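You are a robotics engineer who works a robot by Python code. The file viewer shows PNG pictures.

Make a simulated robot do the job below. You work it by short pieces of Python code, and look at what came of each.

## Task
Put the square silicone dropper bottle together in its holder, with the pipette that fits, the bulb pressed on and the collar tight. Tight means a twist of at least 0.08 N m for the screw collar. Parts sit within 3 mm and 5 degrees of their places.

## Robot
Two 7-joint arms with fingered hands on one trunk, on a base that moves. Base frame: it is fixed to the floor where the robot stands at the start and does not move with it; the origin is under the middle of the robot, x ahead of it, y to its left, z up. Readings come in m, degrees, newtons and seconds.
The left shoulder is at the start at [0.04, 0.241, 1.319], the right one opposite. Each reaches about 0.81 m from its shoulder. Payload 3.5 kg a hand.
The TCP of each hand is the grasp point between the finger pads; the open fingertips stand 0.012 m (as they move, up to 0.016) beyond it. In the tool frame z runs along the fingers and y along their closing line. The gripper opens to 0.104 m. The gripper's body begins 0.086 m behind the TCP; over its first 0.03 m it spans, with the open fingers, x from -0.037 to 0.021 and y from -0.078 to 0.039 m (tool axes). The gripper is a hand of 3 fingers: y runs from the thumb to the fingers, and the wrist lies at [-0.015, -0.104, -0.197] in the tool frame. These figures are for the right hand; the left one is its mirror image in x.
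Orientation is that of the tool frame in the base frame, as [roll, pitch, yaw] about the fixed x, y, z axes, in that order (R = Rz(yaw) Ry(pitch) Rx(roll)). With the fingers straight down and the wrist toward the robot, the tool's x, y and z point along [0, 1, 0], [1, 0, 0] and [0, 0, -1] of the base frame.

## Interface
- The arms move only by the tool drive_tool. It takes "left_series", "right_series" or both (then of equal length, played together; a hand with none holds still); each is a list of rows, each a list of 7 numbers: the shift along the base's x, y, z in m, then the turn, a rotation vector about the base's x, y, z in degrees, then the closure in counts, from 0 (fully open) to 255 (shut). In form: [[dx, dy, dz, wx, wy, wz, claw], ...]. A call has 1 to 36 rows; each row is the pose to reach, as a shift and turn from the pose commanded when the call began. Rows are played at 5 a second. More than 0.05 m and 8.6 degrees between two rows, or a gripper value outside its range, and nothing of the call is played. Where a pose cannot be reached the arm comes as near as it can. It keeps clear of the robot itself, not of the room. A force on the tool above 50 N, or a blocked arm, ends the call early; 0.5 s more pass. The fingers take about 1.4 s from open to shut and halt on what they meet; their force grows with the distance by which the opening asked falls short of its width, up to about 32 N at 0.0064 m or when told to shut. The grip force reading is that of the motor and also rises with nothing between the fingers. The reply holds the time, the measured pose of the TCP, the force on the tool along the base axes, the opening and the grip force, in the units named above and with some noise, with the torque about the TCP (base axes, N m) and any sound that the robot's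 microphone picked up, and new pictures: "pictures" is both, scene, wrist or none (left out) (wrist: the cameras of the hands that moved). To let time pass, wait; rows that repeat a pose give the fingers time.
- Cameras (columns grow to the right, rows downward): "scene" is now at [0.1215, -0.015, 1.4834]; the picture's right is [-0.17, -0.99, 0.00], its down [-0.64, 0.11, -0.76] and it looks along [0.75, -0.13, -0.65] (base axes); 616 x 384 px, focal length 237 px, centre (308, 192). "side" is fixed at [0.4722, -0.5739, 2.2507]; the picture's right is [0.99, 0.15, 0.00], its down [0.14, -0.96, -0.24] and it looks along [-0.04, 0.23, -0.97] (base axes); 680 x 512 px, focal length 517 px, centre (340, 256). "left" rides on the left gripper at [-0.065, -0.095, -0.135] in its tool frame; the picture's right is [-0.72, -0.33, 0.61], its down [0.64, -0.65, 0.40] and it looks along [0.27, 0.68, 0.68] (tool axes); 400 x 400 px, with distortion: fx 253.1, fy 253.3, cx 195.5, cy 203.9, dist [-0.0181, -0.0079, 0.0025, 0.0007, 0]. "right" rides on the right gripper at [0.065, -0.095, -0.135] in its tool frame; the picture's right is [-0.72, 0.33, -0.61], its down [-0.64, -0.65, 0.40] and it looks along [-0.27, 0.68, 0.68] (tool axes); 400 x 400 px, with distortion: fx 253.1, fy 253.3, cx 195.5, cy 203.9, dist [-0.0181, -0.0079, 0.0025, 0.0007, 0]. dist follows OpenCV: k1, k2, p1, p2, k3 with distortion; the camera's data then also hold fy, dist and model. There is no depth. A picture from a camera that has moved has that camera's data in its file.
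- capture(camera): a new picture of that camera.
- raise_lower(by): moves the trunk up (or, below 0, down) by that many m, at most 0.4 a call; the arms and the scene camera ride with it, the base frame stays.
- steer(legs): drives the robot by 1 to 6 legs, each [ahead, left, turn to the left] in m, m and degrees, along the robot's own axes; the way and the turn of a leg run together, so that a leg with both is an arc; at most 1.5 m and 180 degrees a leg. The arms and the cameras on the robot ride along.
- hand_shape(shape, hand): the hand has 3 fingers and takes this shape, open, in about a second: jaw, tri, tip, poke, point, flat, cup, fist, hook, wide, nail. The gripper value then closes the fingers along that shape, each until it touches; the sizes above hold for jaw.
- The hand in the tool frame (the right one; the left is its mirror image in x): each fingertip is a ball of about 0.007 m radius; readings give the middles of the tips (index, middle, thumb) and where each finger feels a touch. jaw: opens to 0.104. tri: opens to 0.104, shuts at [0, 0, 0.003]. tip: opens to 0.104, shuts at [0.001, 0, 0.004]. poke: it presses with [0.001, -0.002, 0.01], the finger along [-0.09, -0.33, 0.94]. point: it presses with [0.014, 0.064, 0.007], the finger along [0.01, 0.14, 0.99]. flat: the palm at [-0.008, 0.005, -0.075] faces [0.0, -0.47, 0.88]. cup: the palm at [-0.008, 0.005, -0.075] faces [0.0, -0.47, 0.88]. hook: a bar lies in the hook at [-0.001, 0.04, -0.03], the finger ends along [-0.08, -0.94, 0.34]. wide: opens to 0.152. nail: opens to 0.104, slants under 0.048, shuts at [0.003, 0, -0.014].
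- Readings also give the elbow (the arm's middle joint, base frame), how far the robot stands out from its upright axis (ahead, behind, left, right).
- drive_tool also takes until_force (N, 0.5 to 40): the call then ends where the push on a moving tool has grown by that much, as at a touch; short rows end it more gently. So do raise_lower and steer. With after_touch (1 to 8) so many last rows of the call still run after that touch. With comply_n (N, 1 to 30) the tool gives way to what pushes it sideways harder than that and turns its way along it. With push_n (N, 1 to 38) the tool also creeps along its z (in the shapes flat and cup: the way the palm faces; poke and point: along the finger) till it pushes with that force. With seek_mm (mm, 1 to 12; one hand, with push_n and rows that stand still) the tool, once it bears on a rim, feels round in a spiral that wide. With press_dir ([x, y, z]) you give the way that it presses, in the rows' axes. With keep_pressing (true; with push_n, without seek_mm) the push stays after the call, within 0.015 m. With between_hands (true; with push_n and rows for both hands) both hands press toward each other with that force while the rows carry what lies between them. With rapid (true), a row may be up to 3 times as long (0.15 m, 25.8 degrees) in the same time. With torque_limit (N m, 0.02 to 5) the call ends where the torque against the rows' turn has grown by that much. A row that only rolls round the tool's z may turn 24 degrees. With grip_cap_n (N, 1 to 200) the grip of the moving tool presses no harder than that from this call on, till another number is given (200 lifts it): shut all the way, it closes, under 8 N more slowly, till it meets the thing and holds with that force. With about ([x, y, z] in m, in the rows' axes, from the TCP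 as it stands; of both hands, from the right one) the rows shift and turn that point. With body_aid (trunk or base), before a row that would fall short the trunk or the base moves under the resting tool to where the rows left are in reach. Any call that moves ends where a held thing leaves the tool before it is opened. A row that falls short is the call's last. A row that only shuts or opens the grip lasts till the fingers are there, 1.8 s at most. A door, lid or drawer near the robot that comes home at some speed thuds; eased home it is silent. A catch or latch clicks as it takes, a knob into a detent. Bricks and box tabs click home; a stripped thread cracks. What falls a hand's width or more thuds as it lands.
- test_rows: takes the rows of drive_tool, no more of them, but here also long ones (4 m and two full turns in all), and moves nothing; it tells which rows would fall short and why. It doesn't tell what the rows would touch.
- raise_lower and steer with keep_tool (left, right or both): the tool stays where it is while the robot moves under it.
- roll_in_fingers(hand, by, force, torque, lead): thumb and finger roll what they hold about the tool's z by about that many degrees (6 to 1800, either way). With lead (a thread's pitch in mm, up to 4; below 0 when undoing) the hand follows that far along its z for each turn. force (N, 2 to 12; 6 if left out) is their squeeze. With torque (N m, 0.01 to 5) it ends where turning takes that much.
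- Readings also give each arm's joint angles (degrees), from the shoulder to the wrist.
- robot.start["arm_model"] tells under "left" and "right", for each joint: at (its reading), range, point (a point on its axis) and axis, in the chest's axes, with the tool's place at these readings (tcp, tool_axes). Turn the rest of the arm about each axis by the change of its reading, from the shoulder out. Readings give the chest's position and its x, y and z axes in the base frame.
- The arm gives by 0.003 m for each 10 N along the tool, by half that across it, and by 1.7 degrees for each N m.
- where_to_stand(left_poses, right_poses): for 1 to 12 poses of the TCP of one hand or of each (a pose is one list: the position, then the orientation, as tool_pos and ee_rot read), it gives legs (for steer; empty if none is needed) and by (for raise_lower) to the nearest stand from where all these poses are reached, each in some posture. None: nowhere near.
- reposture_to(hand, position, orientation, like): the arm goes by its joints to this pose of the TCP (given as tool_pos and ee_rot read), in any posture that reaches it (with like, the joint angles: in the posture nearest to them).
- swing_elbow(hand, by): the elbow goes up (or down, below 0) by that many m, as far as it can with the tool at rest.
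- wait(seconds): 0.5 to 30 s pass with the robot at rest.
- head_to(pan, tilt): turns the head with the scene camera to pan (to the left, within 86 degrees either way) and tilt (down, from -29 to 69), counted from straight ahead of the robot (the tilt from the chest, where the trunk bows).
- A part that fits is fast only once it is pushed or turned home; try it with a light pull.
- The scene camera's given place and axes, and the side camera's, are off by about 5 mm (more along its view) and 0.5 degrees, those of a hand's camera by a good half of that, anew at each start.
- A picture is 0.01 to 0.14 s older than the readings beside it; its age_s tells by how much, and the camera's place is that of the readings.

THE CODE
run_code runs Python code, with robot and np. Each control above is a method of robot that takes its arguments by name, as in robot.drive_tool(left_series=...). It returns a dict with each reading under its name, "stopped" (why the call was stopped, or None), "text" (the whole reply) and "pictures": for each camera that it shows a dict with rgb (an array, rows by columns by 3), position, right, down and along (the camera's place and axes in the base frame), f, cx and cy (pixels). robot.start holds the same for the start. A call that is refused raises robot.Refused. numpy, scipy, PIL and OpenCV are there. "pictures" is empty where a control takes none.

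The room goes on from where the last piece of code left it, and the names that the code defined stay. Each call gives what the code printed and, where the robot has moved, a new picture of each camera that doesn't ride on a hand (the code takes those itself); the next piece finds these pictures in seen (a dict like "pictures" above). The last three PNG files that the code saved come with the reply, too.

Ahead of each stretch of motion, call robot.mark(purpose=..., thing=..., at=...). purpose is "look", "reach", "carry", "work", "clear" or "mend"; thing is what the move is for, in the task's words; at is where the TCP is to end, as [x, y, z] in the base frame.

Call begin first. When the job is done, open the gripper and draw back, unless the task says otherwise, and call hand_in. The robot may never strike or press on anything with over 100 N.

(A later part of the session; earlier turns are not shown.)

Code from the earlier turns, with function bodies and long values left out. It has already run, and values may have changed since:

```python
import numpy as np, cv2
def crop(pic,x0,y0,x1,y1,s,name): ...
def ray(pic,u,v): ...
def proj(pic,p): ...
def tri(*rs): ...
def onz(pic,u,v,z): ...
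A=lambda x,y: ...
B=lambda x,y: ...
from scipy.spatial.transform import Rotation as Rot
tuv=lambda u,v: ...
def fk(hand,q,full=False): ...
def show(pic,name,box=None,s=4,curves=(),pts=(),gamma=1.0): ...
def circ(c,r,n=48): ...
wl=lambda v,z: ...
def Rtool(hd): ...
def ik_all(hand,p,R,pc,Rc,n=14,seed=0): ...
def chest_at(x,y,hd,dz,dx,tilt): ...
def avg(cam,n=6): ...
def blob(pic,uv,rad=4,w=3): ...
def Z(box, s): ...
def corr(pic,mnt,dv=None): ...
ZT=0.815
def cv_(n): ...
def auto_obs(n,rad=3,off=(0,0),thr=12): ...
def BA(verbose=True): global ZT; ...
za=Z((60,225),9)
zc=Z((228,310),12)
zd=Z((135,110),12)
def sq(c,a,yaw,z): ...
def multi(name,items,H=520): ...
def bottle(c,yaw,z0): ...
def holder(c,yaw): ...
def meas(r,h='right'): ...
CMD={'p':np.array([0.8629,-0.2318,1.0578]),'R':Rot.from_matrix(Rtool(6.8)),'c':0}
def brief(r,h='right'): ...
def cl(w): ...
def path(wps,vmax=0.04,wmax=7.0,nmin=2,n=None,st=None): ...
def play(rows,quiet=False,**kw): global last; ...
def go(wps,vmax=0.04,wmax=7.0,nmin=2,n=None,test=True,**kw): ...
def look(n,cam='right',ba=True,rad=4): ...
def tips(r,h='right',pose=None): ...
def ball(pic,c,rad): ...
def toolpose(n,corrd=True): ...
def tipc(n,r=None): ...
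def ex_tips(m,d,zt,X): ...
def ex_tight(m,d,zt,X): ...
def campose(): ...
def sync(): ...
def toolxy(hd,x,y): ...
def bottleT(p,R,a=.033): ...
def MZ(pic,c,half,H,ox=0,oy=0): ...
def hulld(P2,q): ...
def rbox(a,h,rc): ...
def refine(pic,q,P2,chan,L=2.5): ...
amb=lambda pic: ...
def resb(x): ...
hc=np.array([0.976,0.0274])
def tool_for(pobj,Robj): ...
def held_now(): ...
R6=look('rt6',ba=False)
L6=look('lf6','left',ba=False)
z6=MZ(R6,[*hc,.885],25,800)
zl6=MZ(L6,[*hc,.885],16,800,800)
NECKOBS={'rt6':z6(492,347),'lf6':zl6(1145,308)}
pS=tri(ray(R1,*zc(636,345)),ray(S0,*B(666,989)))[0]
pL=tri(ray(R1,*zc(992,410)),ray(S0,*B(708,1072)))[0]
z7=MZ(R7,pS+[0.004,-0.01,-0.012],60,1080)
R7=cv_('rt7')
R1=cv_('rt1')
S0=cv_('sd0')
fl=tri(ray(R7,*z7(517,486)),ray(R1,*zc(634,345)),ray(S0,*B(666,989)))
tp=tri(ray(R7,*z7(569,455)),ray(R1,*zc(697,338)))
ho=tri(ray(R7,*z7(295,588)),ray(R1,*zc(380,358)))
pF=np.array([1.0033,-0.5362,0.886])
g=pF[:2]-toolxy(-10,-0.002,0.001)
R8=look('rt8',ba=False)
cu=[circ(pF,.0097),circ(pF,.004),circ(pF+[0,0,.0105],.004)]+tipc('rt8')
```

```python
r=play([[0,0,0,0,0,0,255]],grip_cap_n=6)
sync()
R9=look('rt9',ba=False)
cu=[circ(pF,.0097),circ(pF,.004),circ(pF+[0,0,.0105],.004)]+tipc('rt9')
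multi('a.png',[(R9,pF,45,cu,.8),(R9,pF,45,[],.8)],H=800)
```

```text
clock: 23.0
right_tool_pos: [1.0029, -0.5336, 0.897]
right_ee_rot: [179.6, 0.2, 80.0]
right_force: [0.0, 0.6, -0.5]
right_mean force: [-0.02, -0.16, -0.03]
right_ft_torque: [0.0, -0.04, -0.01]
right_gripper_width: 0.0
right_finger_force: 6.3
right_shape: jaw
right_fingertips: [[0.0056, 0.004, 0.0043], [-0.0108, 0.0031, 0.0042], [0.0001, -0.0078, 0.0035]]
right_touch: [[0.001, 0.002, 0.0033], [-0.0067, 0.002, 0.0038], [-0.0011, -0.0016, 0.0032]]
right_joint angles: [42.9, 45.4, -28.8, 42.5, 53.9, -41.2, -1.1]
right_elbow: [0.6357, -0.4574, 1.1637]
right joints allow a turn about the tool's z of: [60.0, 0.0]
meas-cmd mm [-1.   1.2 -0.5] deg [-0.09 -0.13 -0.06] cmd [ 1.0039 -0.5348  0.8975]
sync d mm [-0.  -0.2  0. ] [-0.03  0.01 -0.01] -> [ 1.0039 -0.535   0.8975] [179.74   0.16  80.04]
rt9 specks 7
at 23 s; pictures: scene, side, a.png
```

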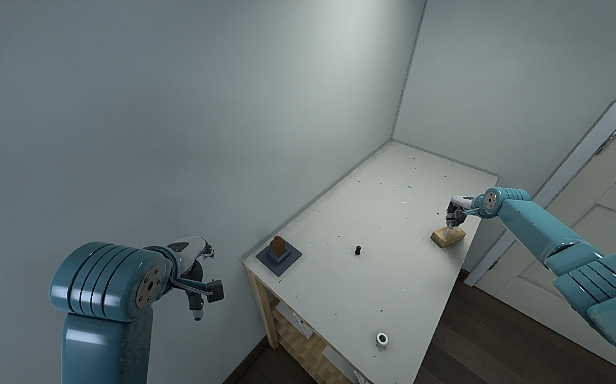

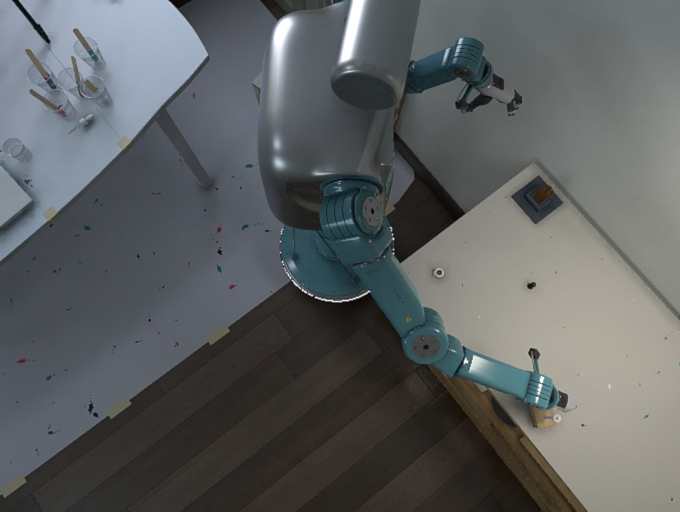

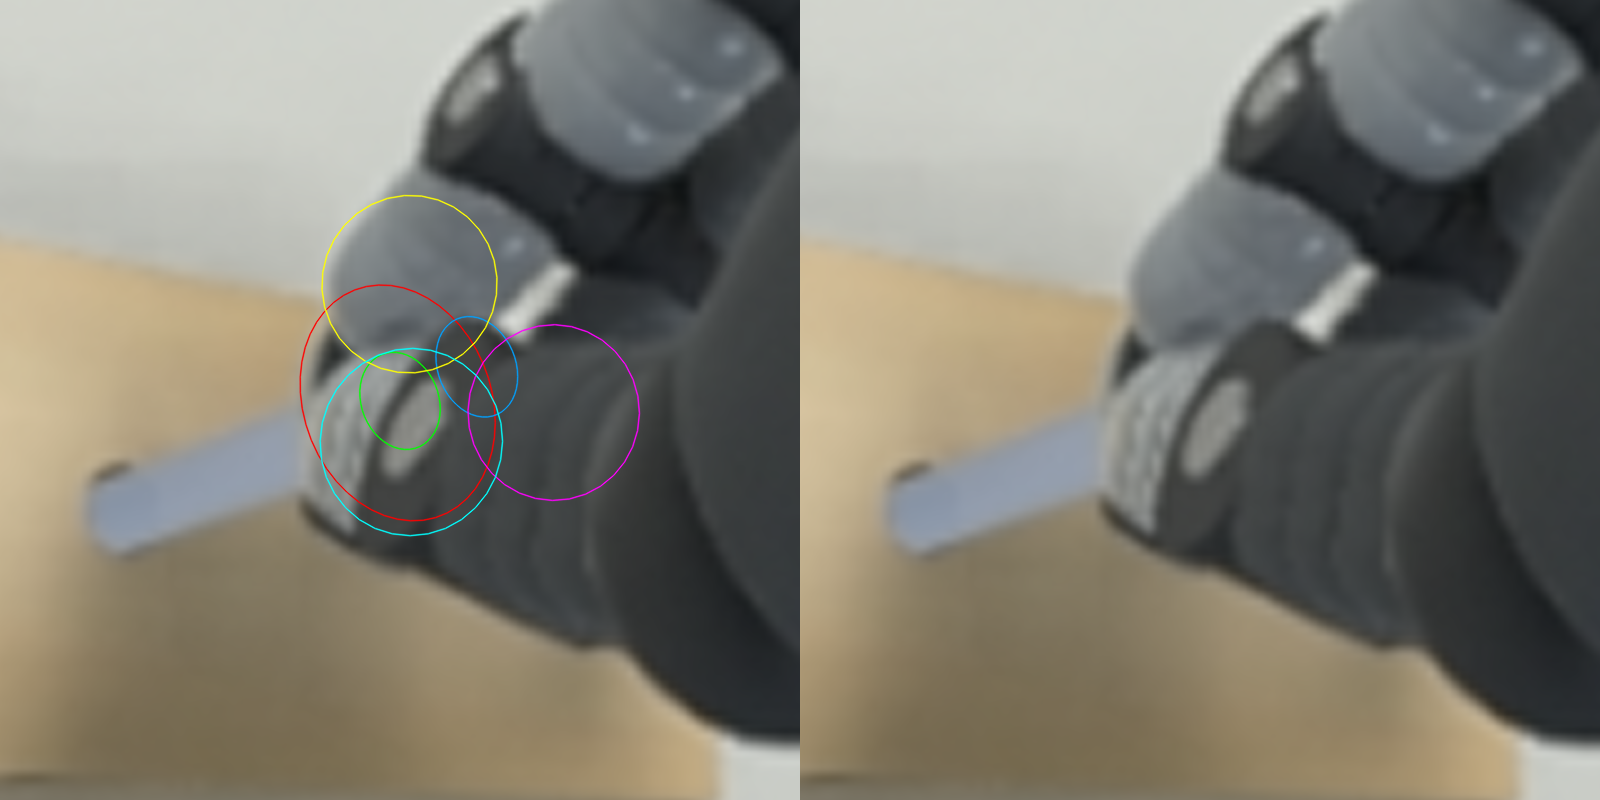

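```python
robot.mark(purpose='carry',thing='short pipette',at=[0.976,0.0276,0.906])
p0=CMD['p'].copy()
r=go([([p0[0],p0[1],0.95],None,255)],vmax=0.012)
sync()
R10=look('rt10',ba=False); C10=look('sc10','scene',ba=False)
T=lambda v:CMD['p']+CMD['R'].apply(v)
cu=[circ(T([-.0025,0.0005,.011]),.0097),np.array([T([-.0025,0.0005,.011]),T([-.0025,0.0005,.089])]),circ(ho[0],.004)]
multi('a.png',[(R10,T([0,0,.045]),60,cu,.8),(C10,T([0,0,.045]),30,cu,.8)],H=800)
```

```text
clock: 24.5
right_tool_pos: [1.0034, -0.5341, 0.9482]
right_ee_rot: [179.6, 0.2, 80.0]
right_force: [-0.3, -0.3, 0.3]
right_ft_torque: [-0.01, 0.0, 0.0]
right_gripper_width: 0.0
right_finger_force: 6.1
right_shape: jaw
right_fingertips: [[0.0056, 0.004, 0.0043], [-0.0108, 0.0031, 0.0042], [0.0001, -0.0078, 0.0035]]
right_touch: [[0.001, 0.0019, 0.0047], [-0.0061, 0.0023, 0.0032], [-0.0024, -0.0027, 0.003]]
right_joint angles: [42.0, 51.0, -27.7, 54.5, 52.1, -49.3, 6.0]
right_elbow: [0.6218, -0.4809, 1.1806]
right joints allow a turn about the tool's z of: [80.0, -20.0]
meas-cmd mm [-0.5  0.9 -1.8] deg [-0.07 -0.13 -0.04] cmd [ 1.0039 -0.535   0.95  ]
sync d mm [-0.1 -0.1 -0.7] [-0.07 -0.03  0.02] -> [ 1.0038 -0.5352  0.9493] [179.7    0.22  80.06]
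rt10 specks 8
sc10 specks 20
at 25 s; pictures: scene, side, a.png
```

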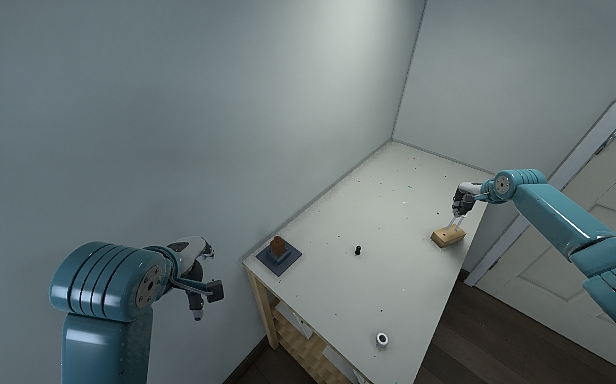

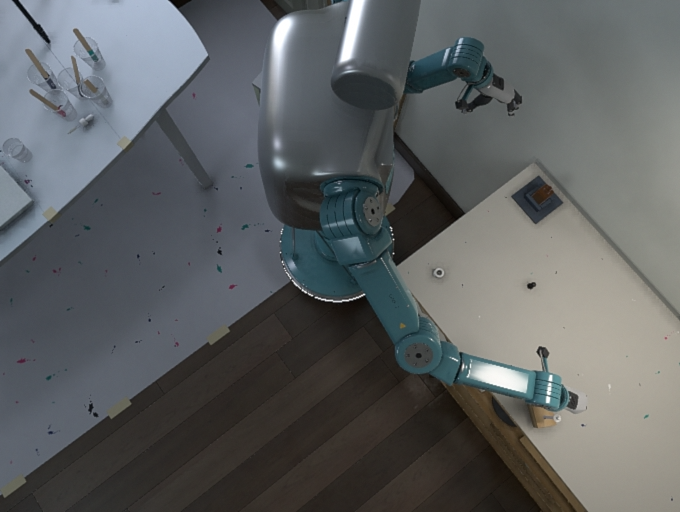

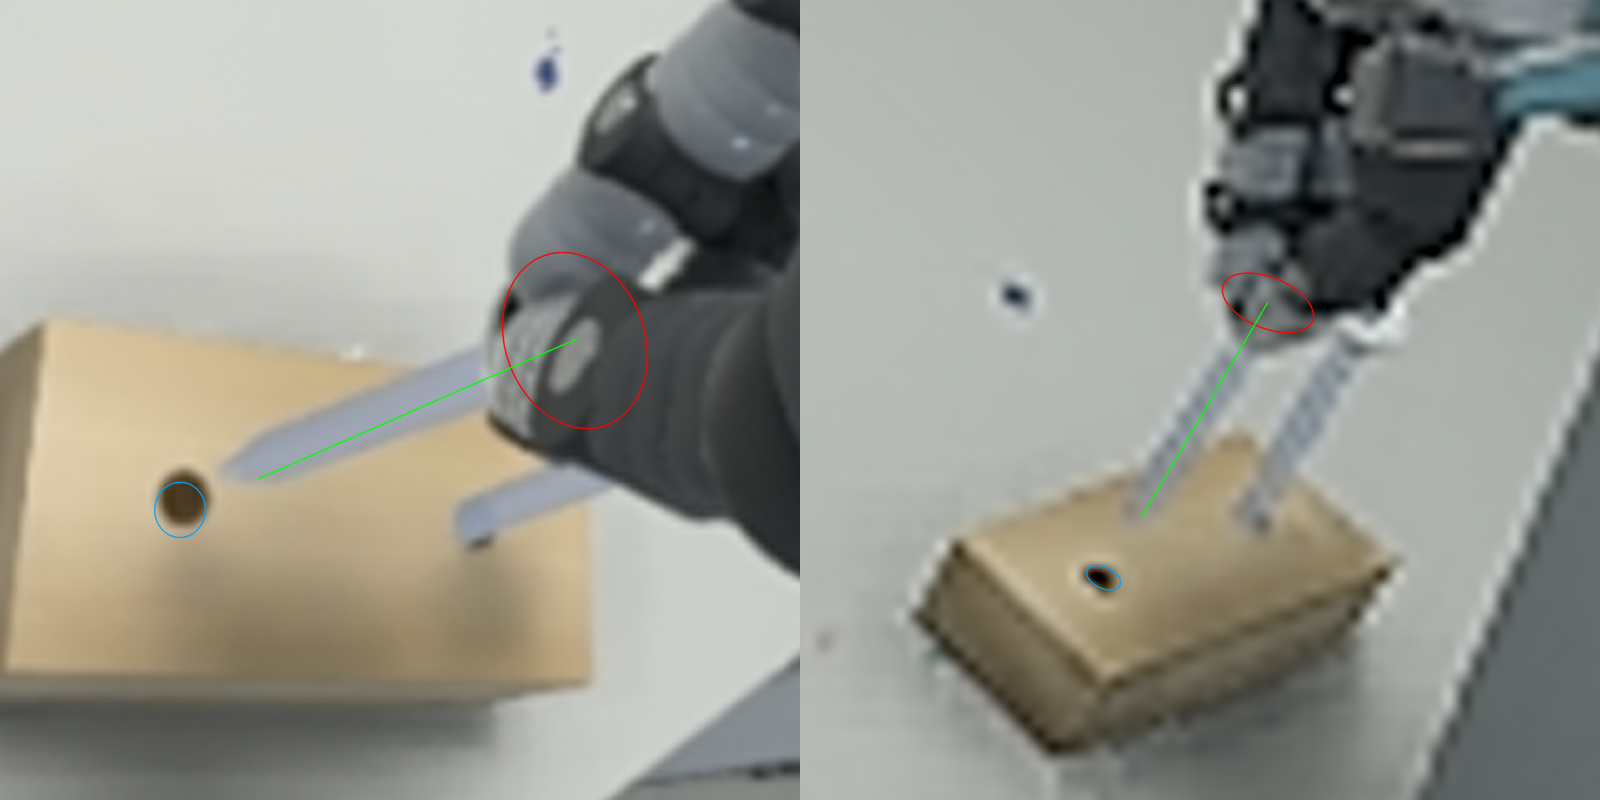

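```python
z10=MZ(R10,T([0,0,.045]),60,800); zc10=MZ(C10,T([0,0,.045]),30,800,800)
t10=tri(ray(R10,*z10(222,473)),ray(C10,*zc10(1127,532))); print(t10,CMD['R'].inv().apply(t10[0]-CMD['p']))
o,d=ray(R10,*z10(222,473)); o=CMD['R'].inv().apply(o-CMD['p']); d=CMD['R'].inv().apply(d)
for z in (.086,.089,.092,.095): print(o+d*(z-o[2])/d[2])
R6=cv_('rt6');L6=cv_('lf6'); nk=tri(ray(R6,*NECKOBS['rt6']),ray(L6,*NECKOBS['lf6']))[0]; print('neck',nk)
g=nk[:2]-toolxy(38,-0.001,0.001)
r=go([([0.998,-0.50,0.985],-7,255),([0.97,-0.25,1.02],15,255),([g[0]-.003,g[1]-.03,1.012],36,255),([*g,1.0],38,255)],vmax=0.04)
sync()
R11=look('rt11',ba=False); L11=look('lf11','left',ba=False); C11=look('sc11','scene',ba=False)
cu=[circ(T([-.0025,0.0005,.011]),.0097),np.array([T([-.0025,0.0005,.011]),T([-.001,0.001,.091])]),circ(nk,.0075),np.array([nk,nk+[0,0,.03]])]
multi('a.png',[(R11,nk+[0,0,.045],55,cu,.8),(L11,nk+[0,0,.045],45,cu,.8)],H=800)
multi('b.png',[(R11,nk+[0,0,.045],55,[],.8),(L11,nk+[0,0,.045],45,[],.8)],H=800)
```

```text
(array([ 1.0037, -0.535 ,  0.8561]), [0.0008632076316033763, 0.0008632076316034425]) [ 0.0005 -0.0006  0.0932]
[ 0.0032 -0.0031  0.086 ]
[ 0.0024 -0.0018  0.089 ]
[ 0.0015 -0.0006  0.092 ]
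[0.0007 0.0007 0.095 ]
neck [0.9772 0.0278 0.8934]
clock: 29.0
right_tool_pos: [0.9759, 0.0284, 0.9986]
right_ee_rot: [-179.8, 0.0, 127.9]
right_force: [-0.1, 1.3, 0.0]
right_ft_torque: [0.0, -0.03, -0.05]
right_gripper_width: 0.0
right_finger_force: 6.0
right_shape: jaw
right_fingertips: [[0.006, 0.0035, 0.0025], [-0.0108, 0.0031, 0.0042], [0.0007, -0.0072, 0.0033]]
right_touch: [[0.001, 0.0025, 0.0044], [-0.006, 0.0022, 0.004], [-0.0024, -0.0024, 0.0039]]
right_joint angles: [58.9, 5.7, -52.4, 65.7, 36.3, -65.0, 13.6]
right_elbow: [0.7125, -0.2496, 1.1629]
right joints allow a turn about the tool's z of: [80.0, -40.0]
meas-cmd mm [ 0.1  0.4 -1.4] deg [-0.12  0.16 -0.1 ] cmd [0.9758 0.028  1.    ]
sync d mm [ 0.5 -0.1 -0.2] [-0.08  0.23 -0.03] -> [0.9763 0.0278 0.9998] [-179.77   -0.08  127.97]
rt11 specks 3
lf11 specks 4
sc11 specks 13
at 29 s; pictures: scene, side, a.png, b.png
```

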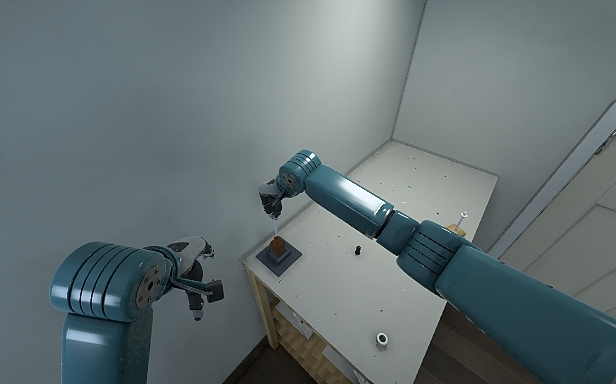

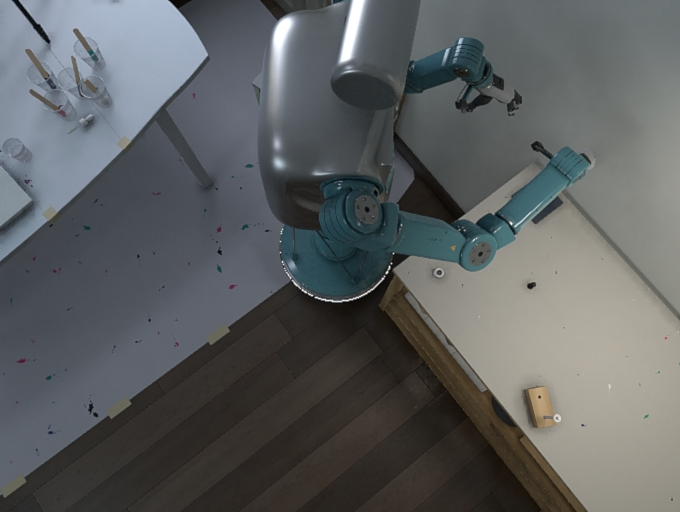

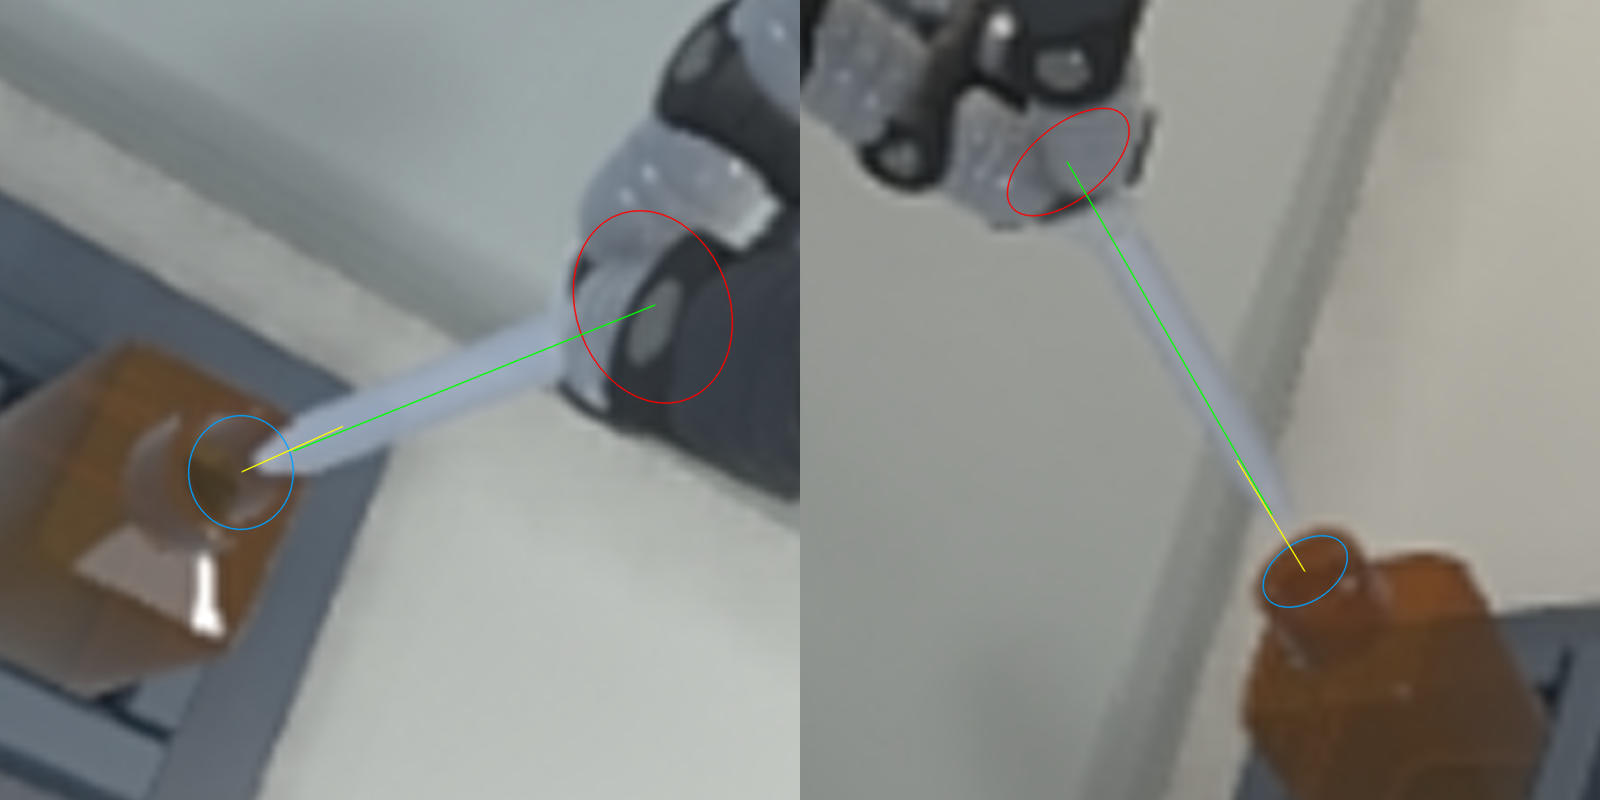

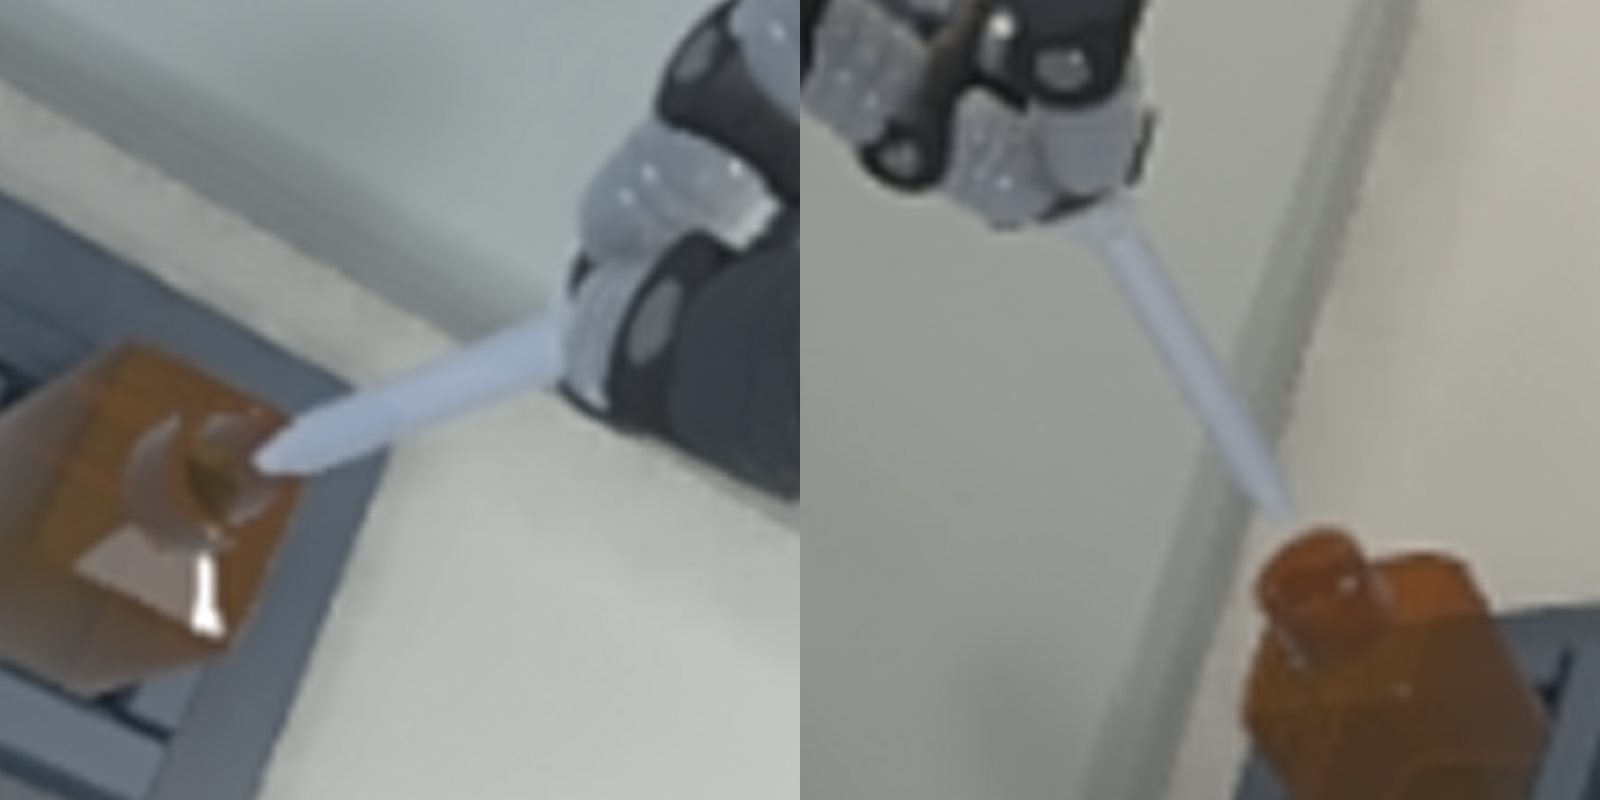

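```python
z11=MZ(R11,nk+[0,0,.045],55,800); zl11=MZ(L11,nk+[0,0,.045],45,800,800)
tipw=tri(ray(R11,*z11(259,463)),ray(L11,*zl11(1287,518))); print('tip',tipw,CMD['R'].inv().apply(tipw[0]-CMD['p']))
NECKOBS['rt11']=z11(240,469); NECKOBS['lf11']=zl11(1310,568)
nk2=tri(*[ray(cv_(n),*uv) for n,uv in NECKOBS.items()]); print('neck',nk2)
# axis planes
def plane(pic,a,b):
    o,d1=ray(pic,*a); _,d2=ray(pic,*b); n=np.cross(d1,d2); return o,n/np.linalg.norm(n)
pl=[plane(R11,z11(259,463),z11(545,349)),plane(L11,zl11(1287,518),zl11(1118,245))]
ax=np.cross(pl[0][1],pl[1][1]); ax/=ax[2]; print('axis',ax)
for z in (.905,.988):
    A_=np.array([p_[1][:2] for p_ in pl]); b_=np.array([p_[1]@p_[0]-p_[1][2]*z for p_ in pl]); xy=np.linalg.solve(A_,b_); print(z,xy,CMD['R'].inv().apply(np.r_[xy,z]-CMD['p']))
```

```text
tip (array([0.9706, 0.027 , 0.9123]), [0.00041524230621569014, 0.0004152423062157011]) [ 0.0028 -0.0046  0.0875]
neck (array([0.9768, 0.0276, 0.8939]), [0.00012623827914404545, 0.00023623991999639234, 0.0005050616898252362, 0.0008332279321010465])
axis [ 0.1855 -0.0162  1.    ]
0.905 [0.9638 0.0274] [ 0.0073 -0.0097  0.0949]
0.988 [0.9792 0.0261] [-0.0031  0.0012  0.0118]
at 29 s; pictures: none, as the robot has not moved
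```

```python
nk=np.array([0.9768,0.0276,0.8939])
fT=np.array([-0.0028,0.0008,0.011]); tT=np.array([0.002,-0.0025,0.090])
a=(tT-fT)/np.linalg.norm(tT-fT)
def upright(a,hd):
    R0_=Rot.from_matrix(Rtool(hd)); aw=R0_.apply(a); c=np.cross(aw,[0,0,-1.])
    return Rot.from_rotvec(c/np.linalg.norm(c)*np.arcsin(np.linalg.norm(c)))*R0_
Ru=upright(a,38); print(Ru.as_euler('xyz',degrees=True))
tcp=lambda zf:np.r_[nk[:2],zf]-Ru.apply(fT)
rows=path([(tcp(nk[2]+0.085),Ru,255),(tcp(nk[2]+0.06),Ru,255),(tcp(nk[2]+0.022),Ru,255)],vmax=0.009,wmax=1.5)
print(len(rows),robot.test_rows(right_series=rows.tolist())['text'])
r=play(rows,until_force=2.5)
sync()
R12=look('rt12',ba=False); L12=look('lf12','left',ba=False)
cu=[circ(T(fT),.0097),np.array([T(fT),T(tT)]),circ(nk,.0097),np.array([nk,nk+[0,0,.03]])]
multi('a.png',[(R12,nk,45,cu,.8),(L12,nk,30,cu,.8)],H=800)
multi('b.png',[(R12,nk,45,[],.8),(L12,nk,30,[],.8)],H=800)
```

```text
[177.608    3.474  127.9275]
13 every row is in reach
right fingertips at the last pose, as now bent (base frame): [[0.972, 0.038, 0.924], [0.982, 0.024, 0.924], [0.966, 0.027, 0.923]]
clock: 33.0
right_tool_pos: [0.9729, 0.0309, 0.9251]
right_ee_rot: [177.6, 3.2, 127.9]
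right_force: [0.7, -0.4, -0.4]
right_ft_torque: [0.01, 0.01, 0.0]
right_gripper_width: 0.0
right_finger_force: 6.0
right_shape: jaw
right_fingertips: [[0.006, 0.0035, 0.0025], [-0.0108, 0.0031, 0.0042], [0.0007, -0.0072, 0.0033]]
right_touch: [[0.0008, 0.0029, 0.0039], [-0.0062, 0.002, 0.0035], [-0.0026, -0.0017, 0.003]]
right_joint angles: [53.3, 4.6, -57.0, 60.3, 29.3, -52.9, 15.4]
right_elbow: [0.6934, -0.245, 1.141]
right joints allow a turn about the tool's z of: [70.0, -40.0]
meas-cmd mm [-0.8  1.3 -1.6] deg [ 0.22  0.16 -0.03] cmd [0.9737 0.0296 0.9267]
sync d mm [-0.6  0.2  0.1] [ 0.22  0.08 -0.11] -> [0.9731 0.0297 0.9268] [177.54   3.25 127.81]
rt12 specks 3
lf12 specks 3
at 33 s; pictures: scene, side, a.png, b.png
```

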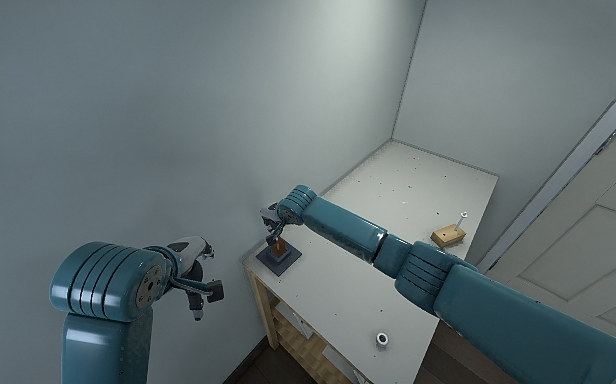

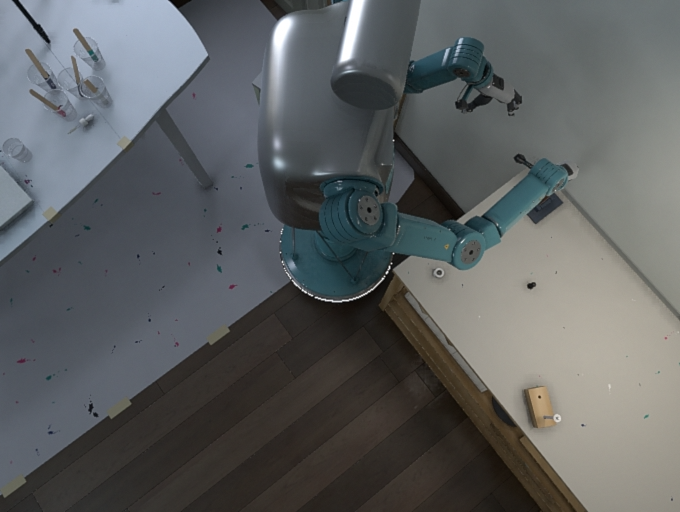

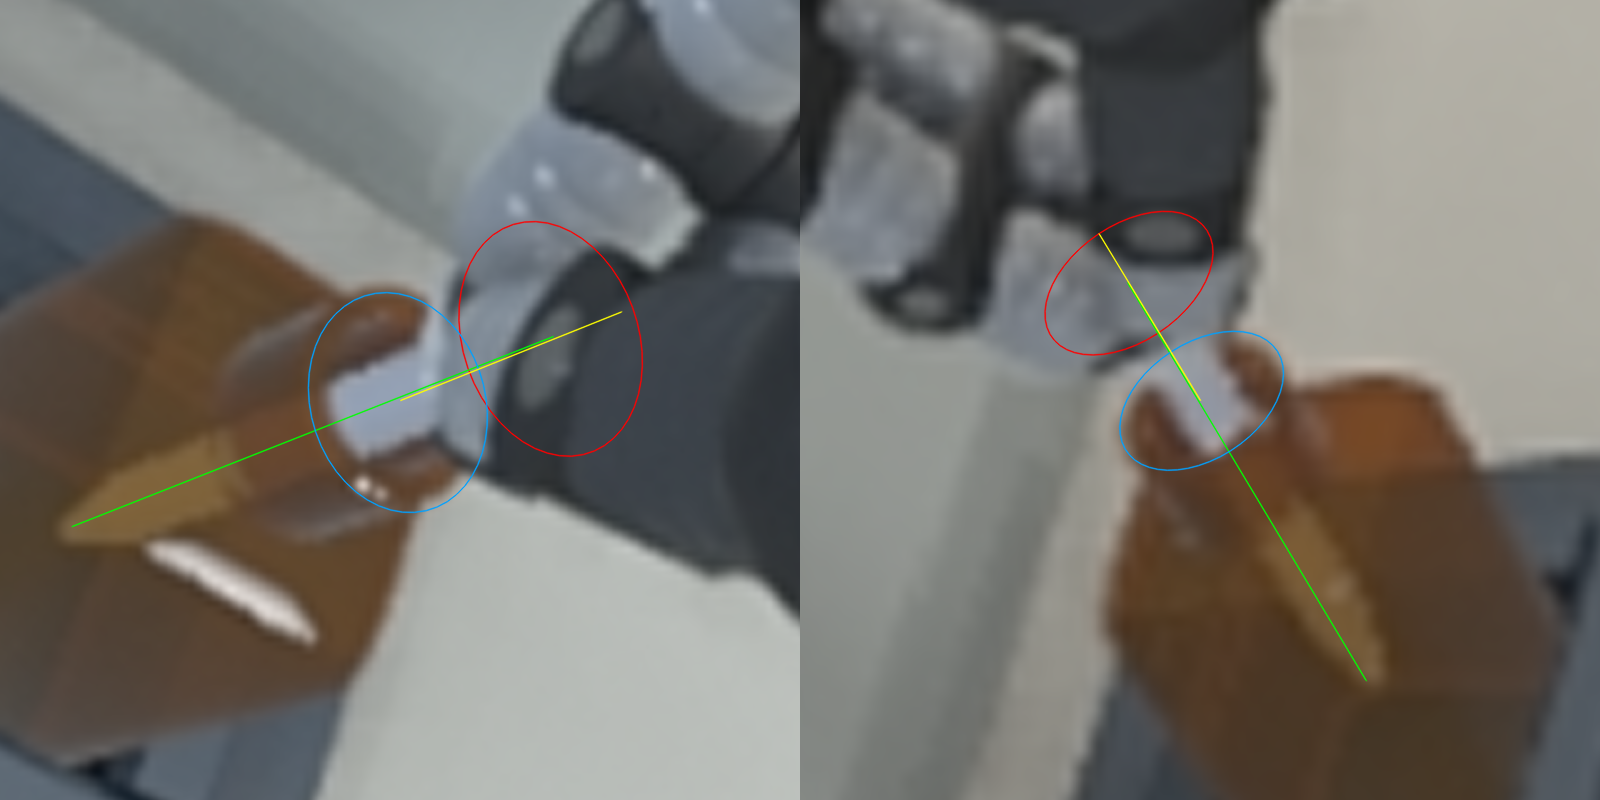

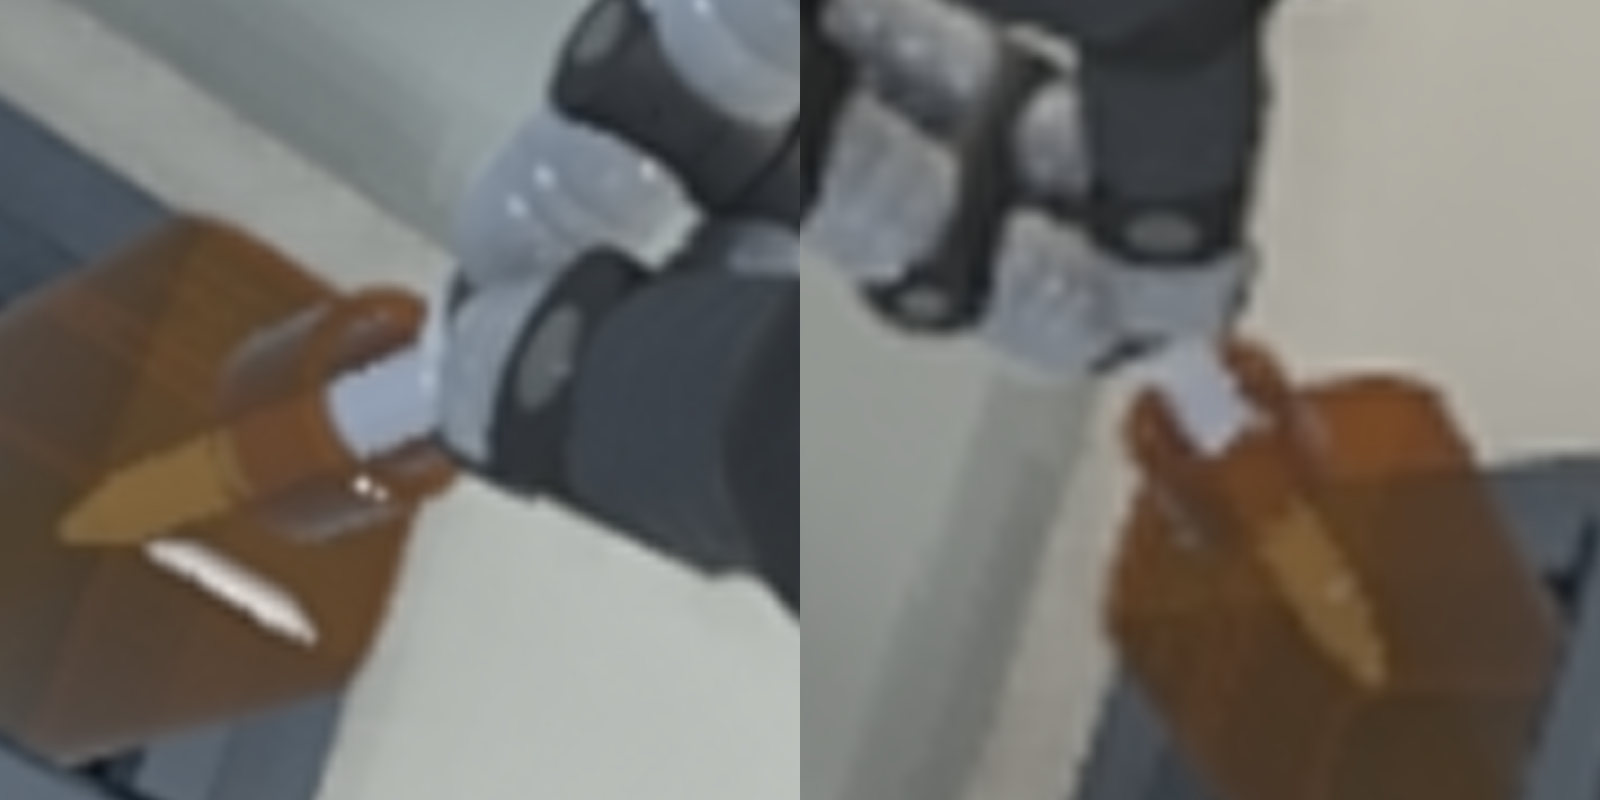

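```python
d=np.r_[nk[:2]-T(fT)[:2],0]; print(d)
rows=[[*(d*min(1,(i+1)/2)+[0,0,-0.003*(i+1)]),0,0,0,255] for i in range(8)]
r=play(rows,until_force=3)
sync(); print('flange top',T(fT))
R13=look('rt13',ba=False); L13=look('lf13','left',ba=False)
cu=[circ(T(fT),.0097),np.array([T(fT),T(tT)]),circ(nk,.0097)]
multi('a.png',[(R13,nk,45,cu,.8),(L13,nk-[0,0,.02],36,cu,.8)],H=800)
```

```text
[ 0.0006 -0.0002  0.    ]
clock: 35.3
right_tool_pos: [0.9726, 0.0308, 0.9084]
right_ee_rot: [177.5, 3.3, 127.9]
right_force: [-0.5, 0.2, 1.0]
right_ft_torque: [-0.02, 0.0, 0.0]
right_gripper_width: 0.0
right_finger_force: 6.3
right_shape: jaw
right_fingertips: [[0.006, 0.0035, 0.0025], [-0.0108, 0.0031, 0.0042], [0.0007, -0.0072, 0.0033]]
right_touch: [[0.0006, 0.0025, 0.0032], [-0.0058, 0.0015, 0.0043], [-0.0008, -0.0021, 0.0033]]
right_joint angles: [52.5, 3.4, -57.2, 56.3, 28.9, -49.4, 14.4]
right_elbow: [0.6874, -0.2367, 1.1364]
right joints allow a turn about the tool's z of: [60.0, -40.0]
stopped in row 8 (right hand): the force on the tool changed by as much as was asked; the commanded pose now lies on the row's line, as far along as the tool got
STOPPED: stopped in row 8 (right hand): the force on the tool changed by as much as was asked; the commanded pose now lies on the row's line, as far along as the tool got
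meas-cmd mm [0. 0. 0.] deg [-0.01 -0.06  0.09] cmd [0.9726 0.0308 0.9084]
sync d mm [ 0.8 -1.  -0.8] [-0.01  0.02 -0.02] -> [0.9734 0.0298 0.9076] [177.56   3.25 127.79]
flange top [0.9764 0.0279 0.8968]
rt13 specks 3
lf13 specks 2
at 35 s; pictures: scene, side, a.png
```

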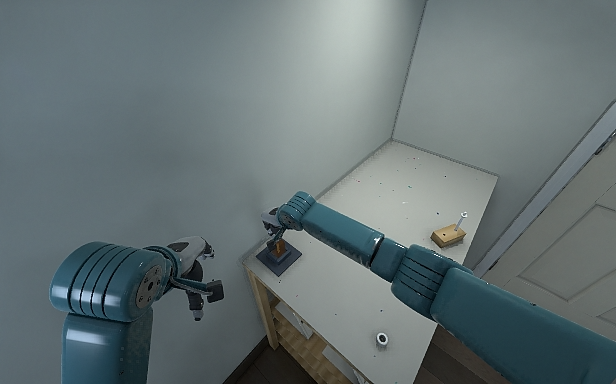

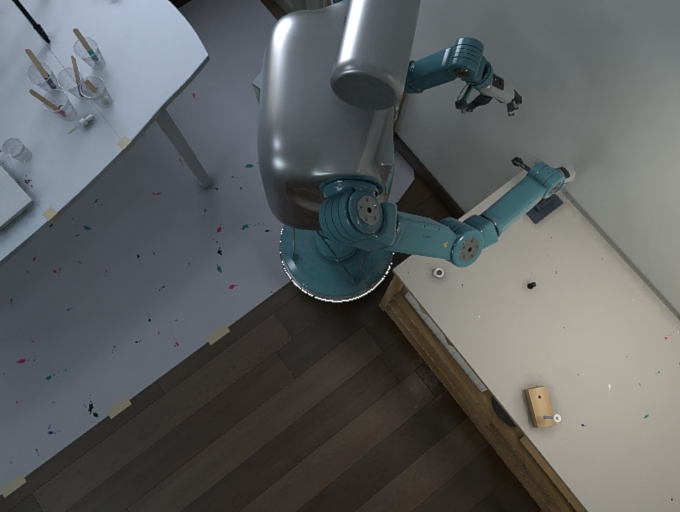

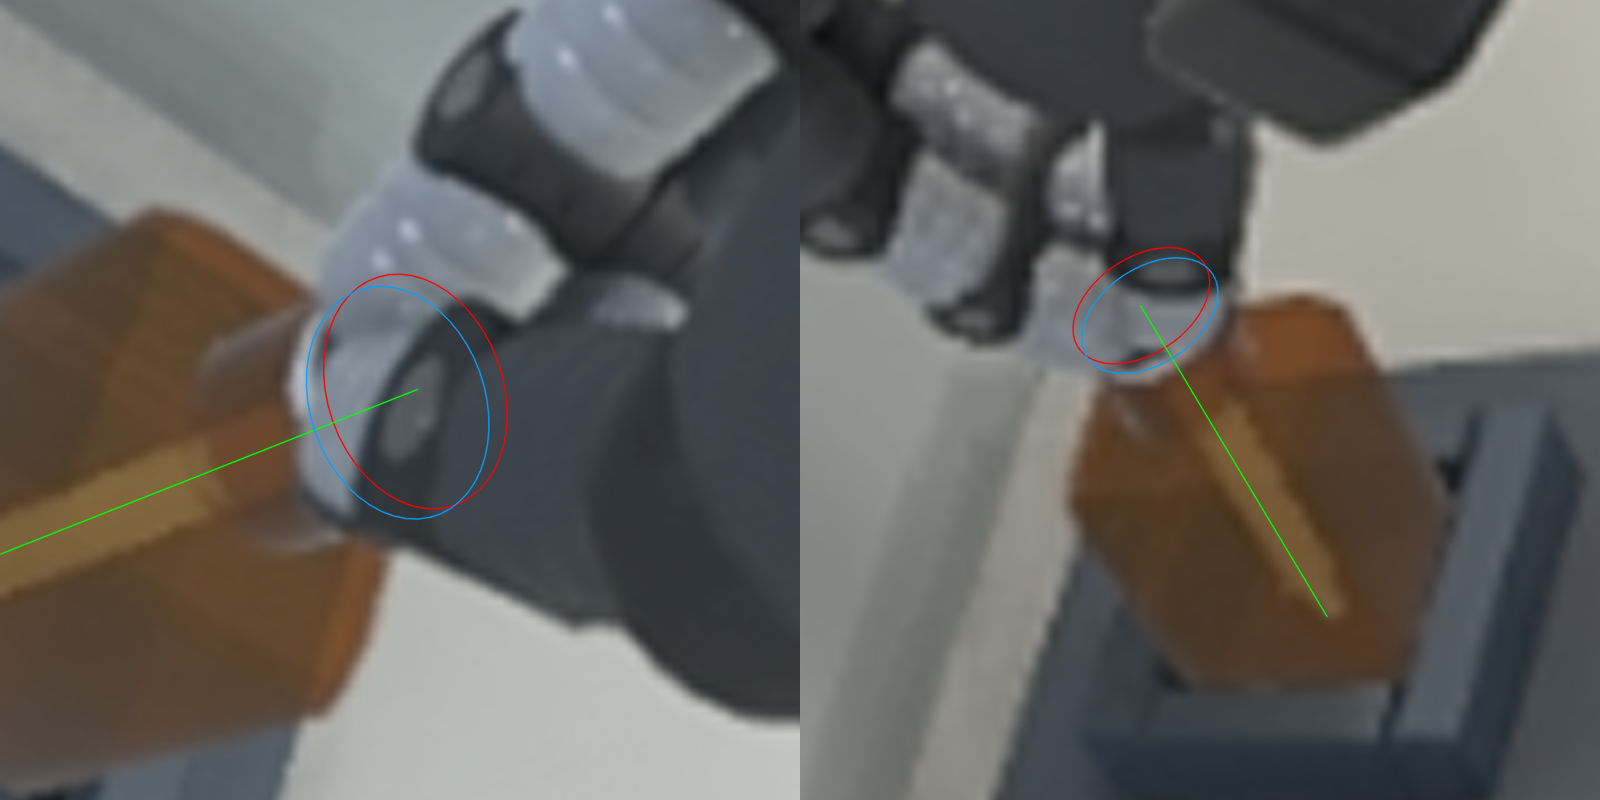

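```python
p0=CMD['p'].copy()
robot.mark(purpose='clear',thing='short pipette',at=[p0[0]-0.002,p0[1]-0.008,0.94])
CMD['c']=cl(0.036)
rows=path([([p0[0],p0[1],0.925],None,cl(0.036)),([p0[0]-0.002,p0[1]-0.008,0.94],32,cl(0.04))],vmax=0.02)
rows=np.vstack([[0,0,0,0,0,0,cl(0.036)],rows])
r=play(rows)
sync()
R14=look('rt14',ba=False); L14=look('lf14','left',ba=False)
cu=[circ(nk+[0,0,.0025],.0097),circ(nk,.0097),circ(nk+[0,0,.013],.004)]
multi('a.png',[(R14,nk,30,cu,.8),(L14,nk,20,cu,.8)],H=800)
multi('b.png',[(R14,nk,30,[],.8),(L14,nk,20,[],.8)],H=800)
bu=tri(ray(cv_('rt1'),*za(672,168)),ray(cv_('rt0'),*zd(790,138)),ray(cv_('sd0'),*B(613,537)))[0]; print(bu)
def bulb(c,z0): return [circ([*c[:2],z0],.009),circ([*c[:2],z0+.003],.009),circ([*c[:2],z0+.010],.006),circ([*c[:2],z0+.027],.007)]
multi('c.png',[(cv_(n),[*bu[:2],.818],h,bulb(bu,ZT),.6) for n,h in [('rt2',20),('rt1',15),('rt0',11),('lf0',12),('sc4',10),('sd0',9)]])
```

```text
clock: 37.4
right_tool_pos: [0.9696, 0.0226, 0.9397]
right_ee_rot: [180.0, 0.3, 122.0]
right_force: [0.1, -0.4, -0.2]
right_ft_torque: [0.03, 0.0, -0.04]
right_gripper_width: 0.039
right_finger_force: 0.0
right_shape: jaw
right_fingertips: [[0.0059, 0.0275, 0.0045], [-0.0111, 0.0276, 0.0035], [-0.0005, -0.027, 0.0032]]
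right_joint angles: [53.5, 5.0, -54.4, 62.7, 28.8, -58.7, 20.7]
right_elbow: [0.6933, -0.2475, 1.1392]
right joints allow a turn about the tool's z of: [70.0, -50.0]
meas-cmd mm [-1.8  0.8 -0.3] deg [-0.25 -0.16 -0.  ] cmd [0.9714 0.0218 0.94  ]
sync d mm [0.1 0.3 0.3] [-0.21 -0.15  0.09] -> [0.9715 0.0221 0.9403] [179.98   0.26 122.09]
rt14 specks 4
lf14 specks 4
[ 0.9723 -0.2345  0.8291]
at 37 s; pictures: scene, side, a.png, b.png, c.png
```

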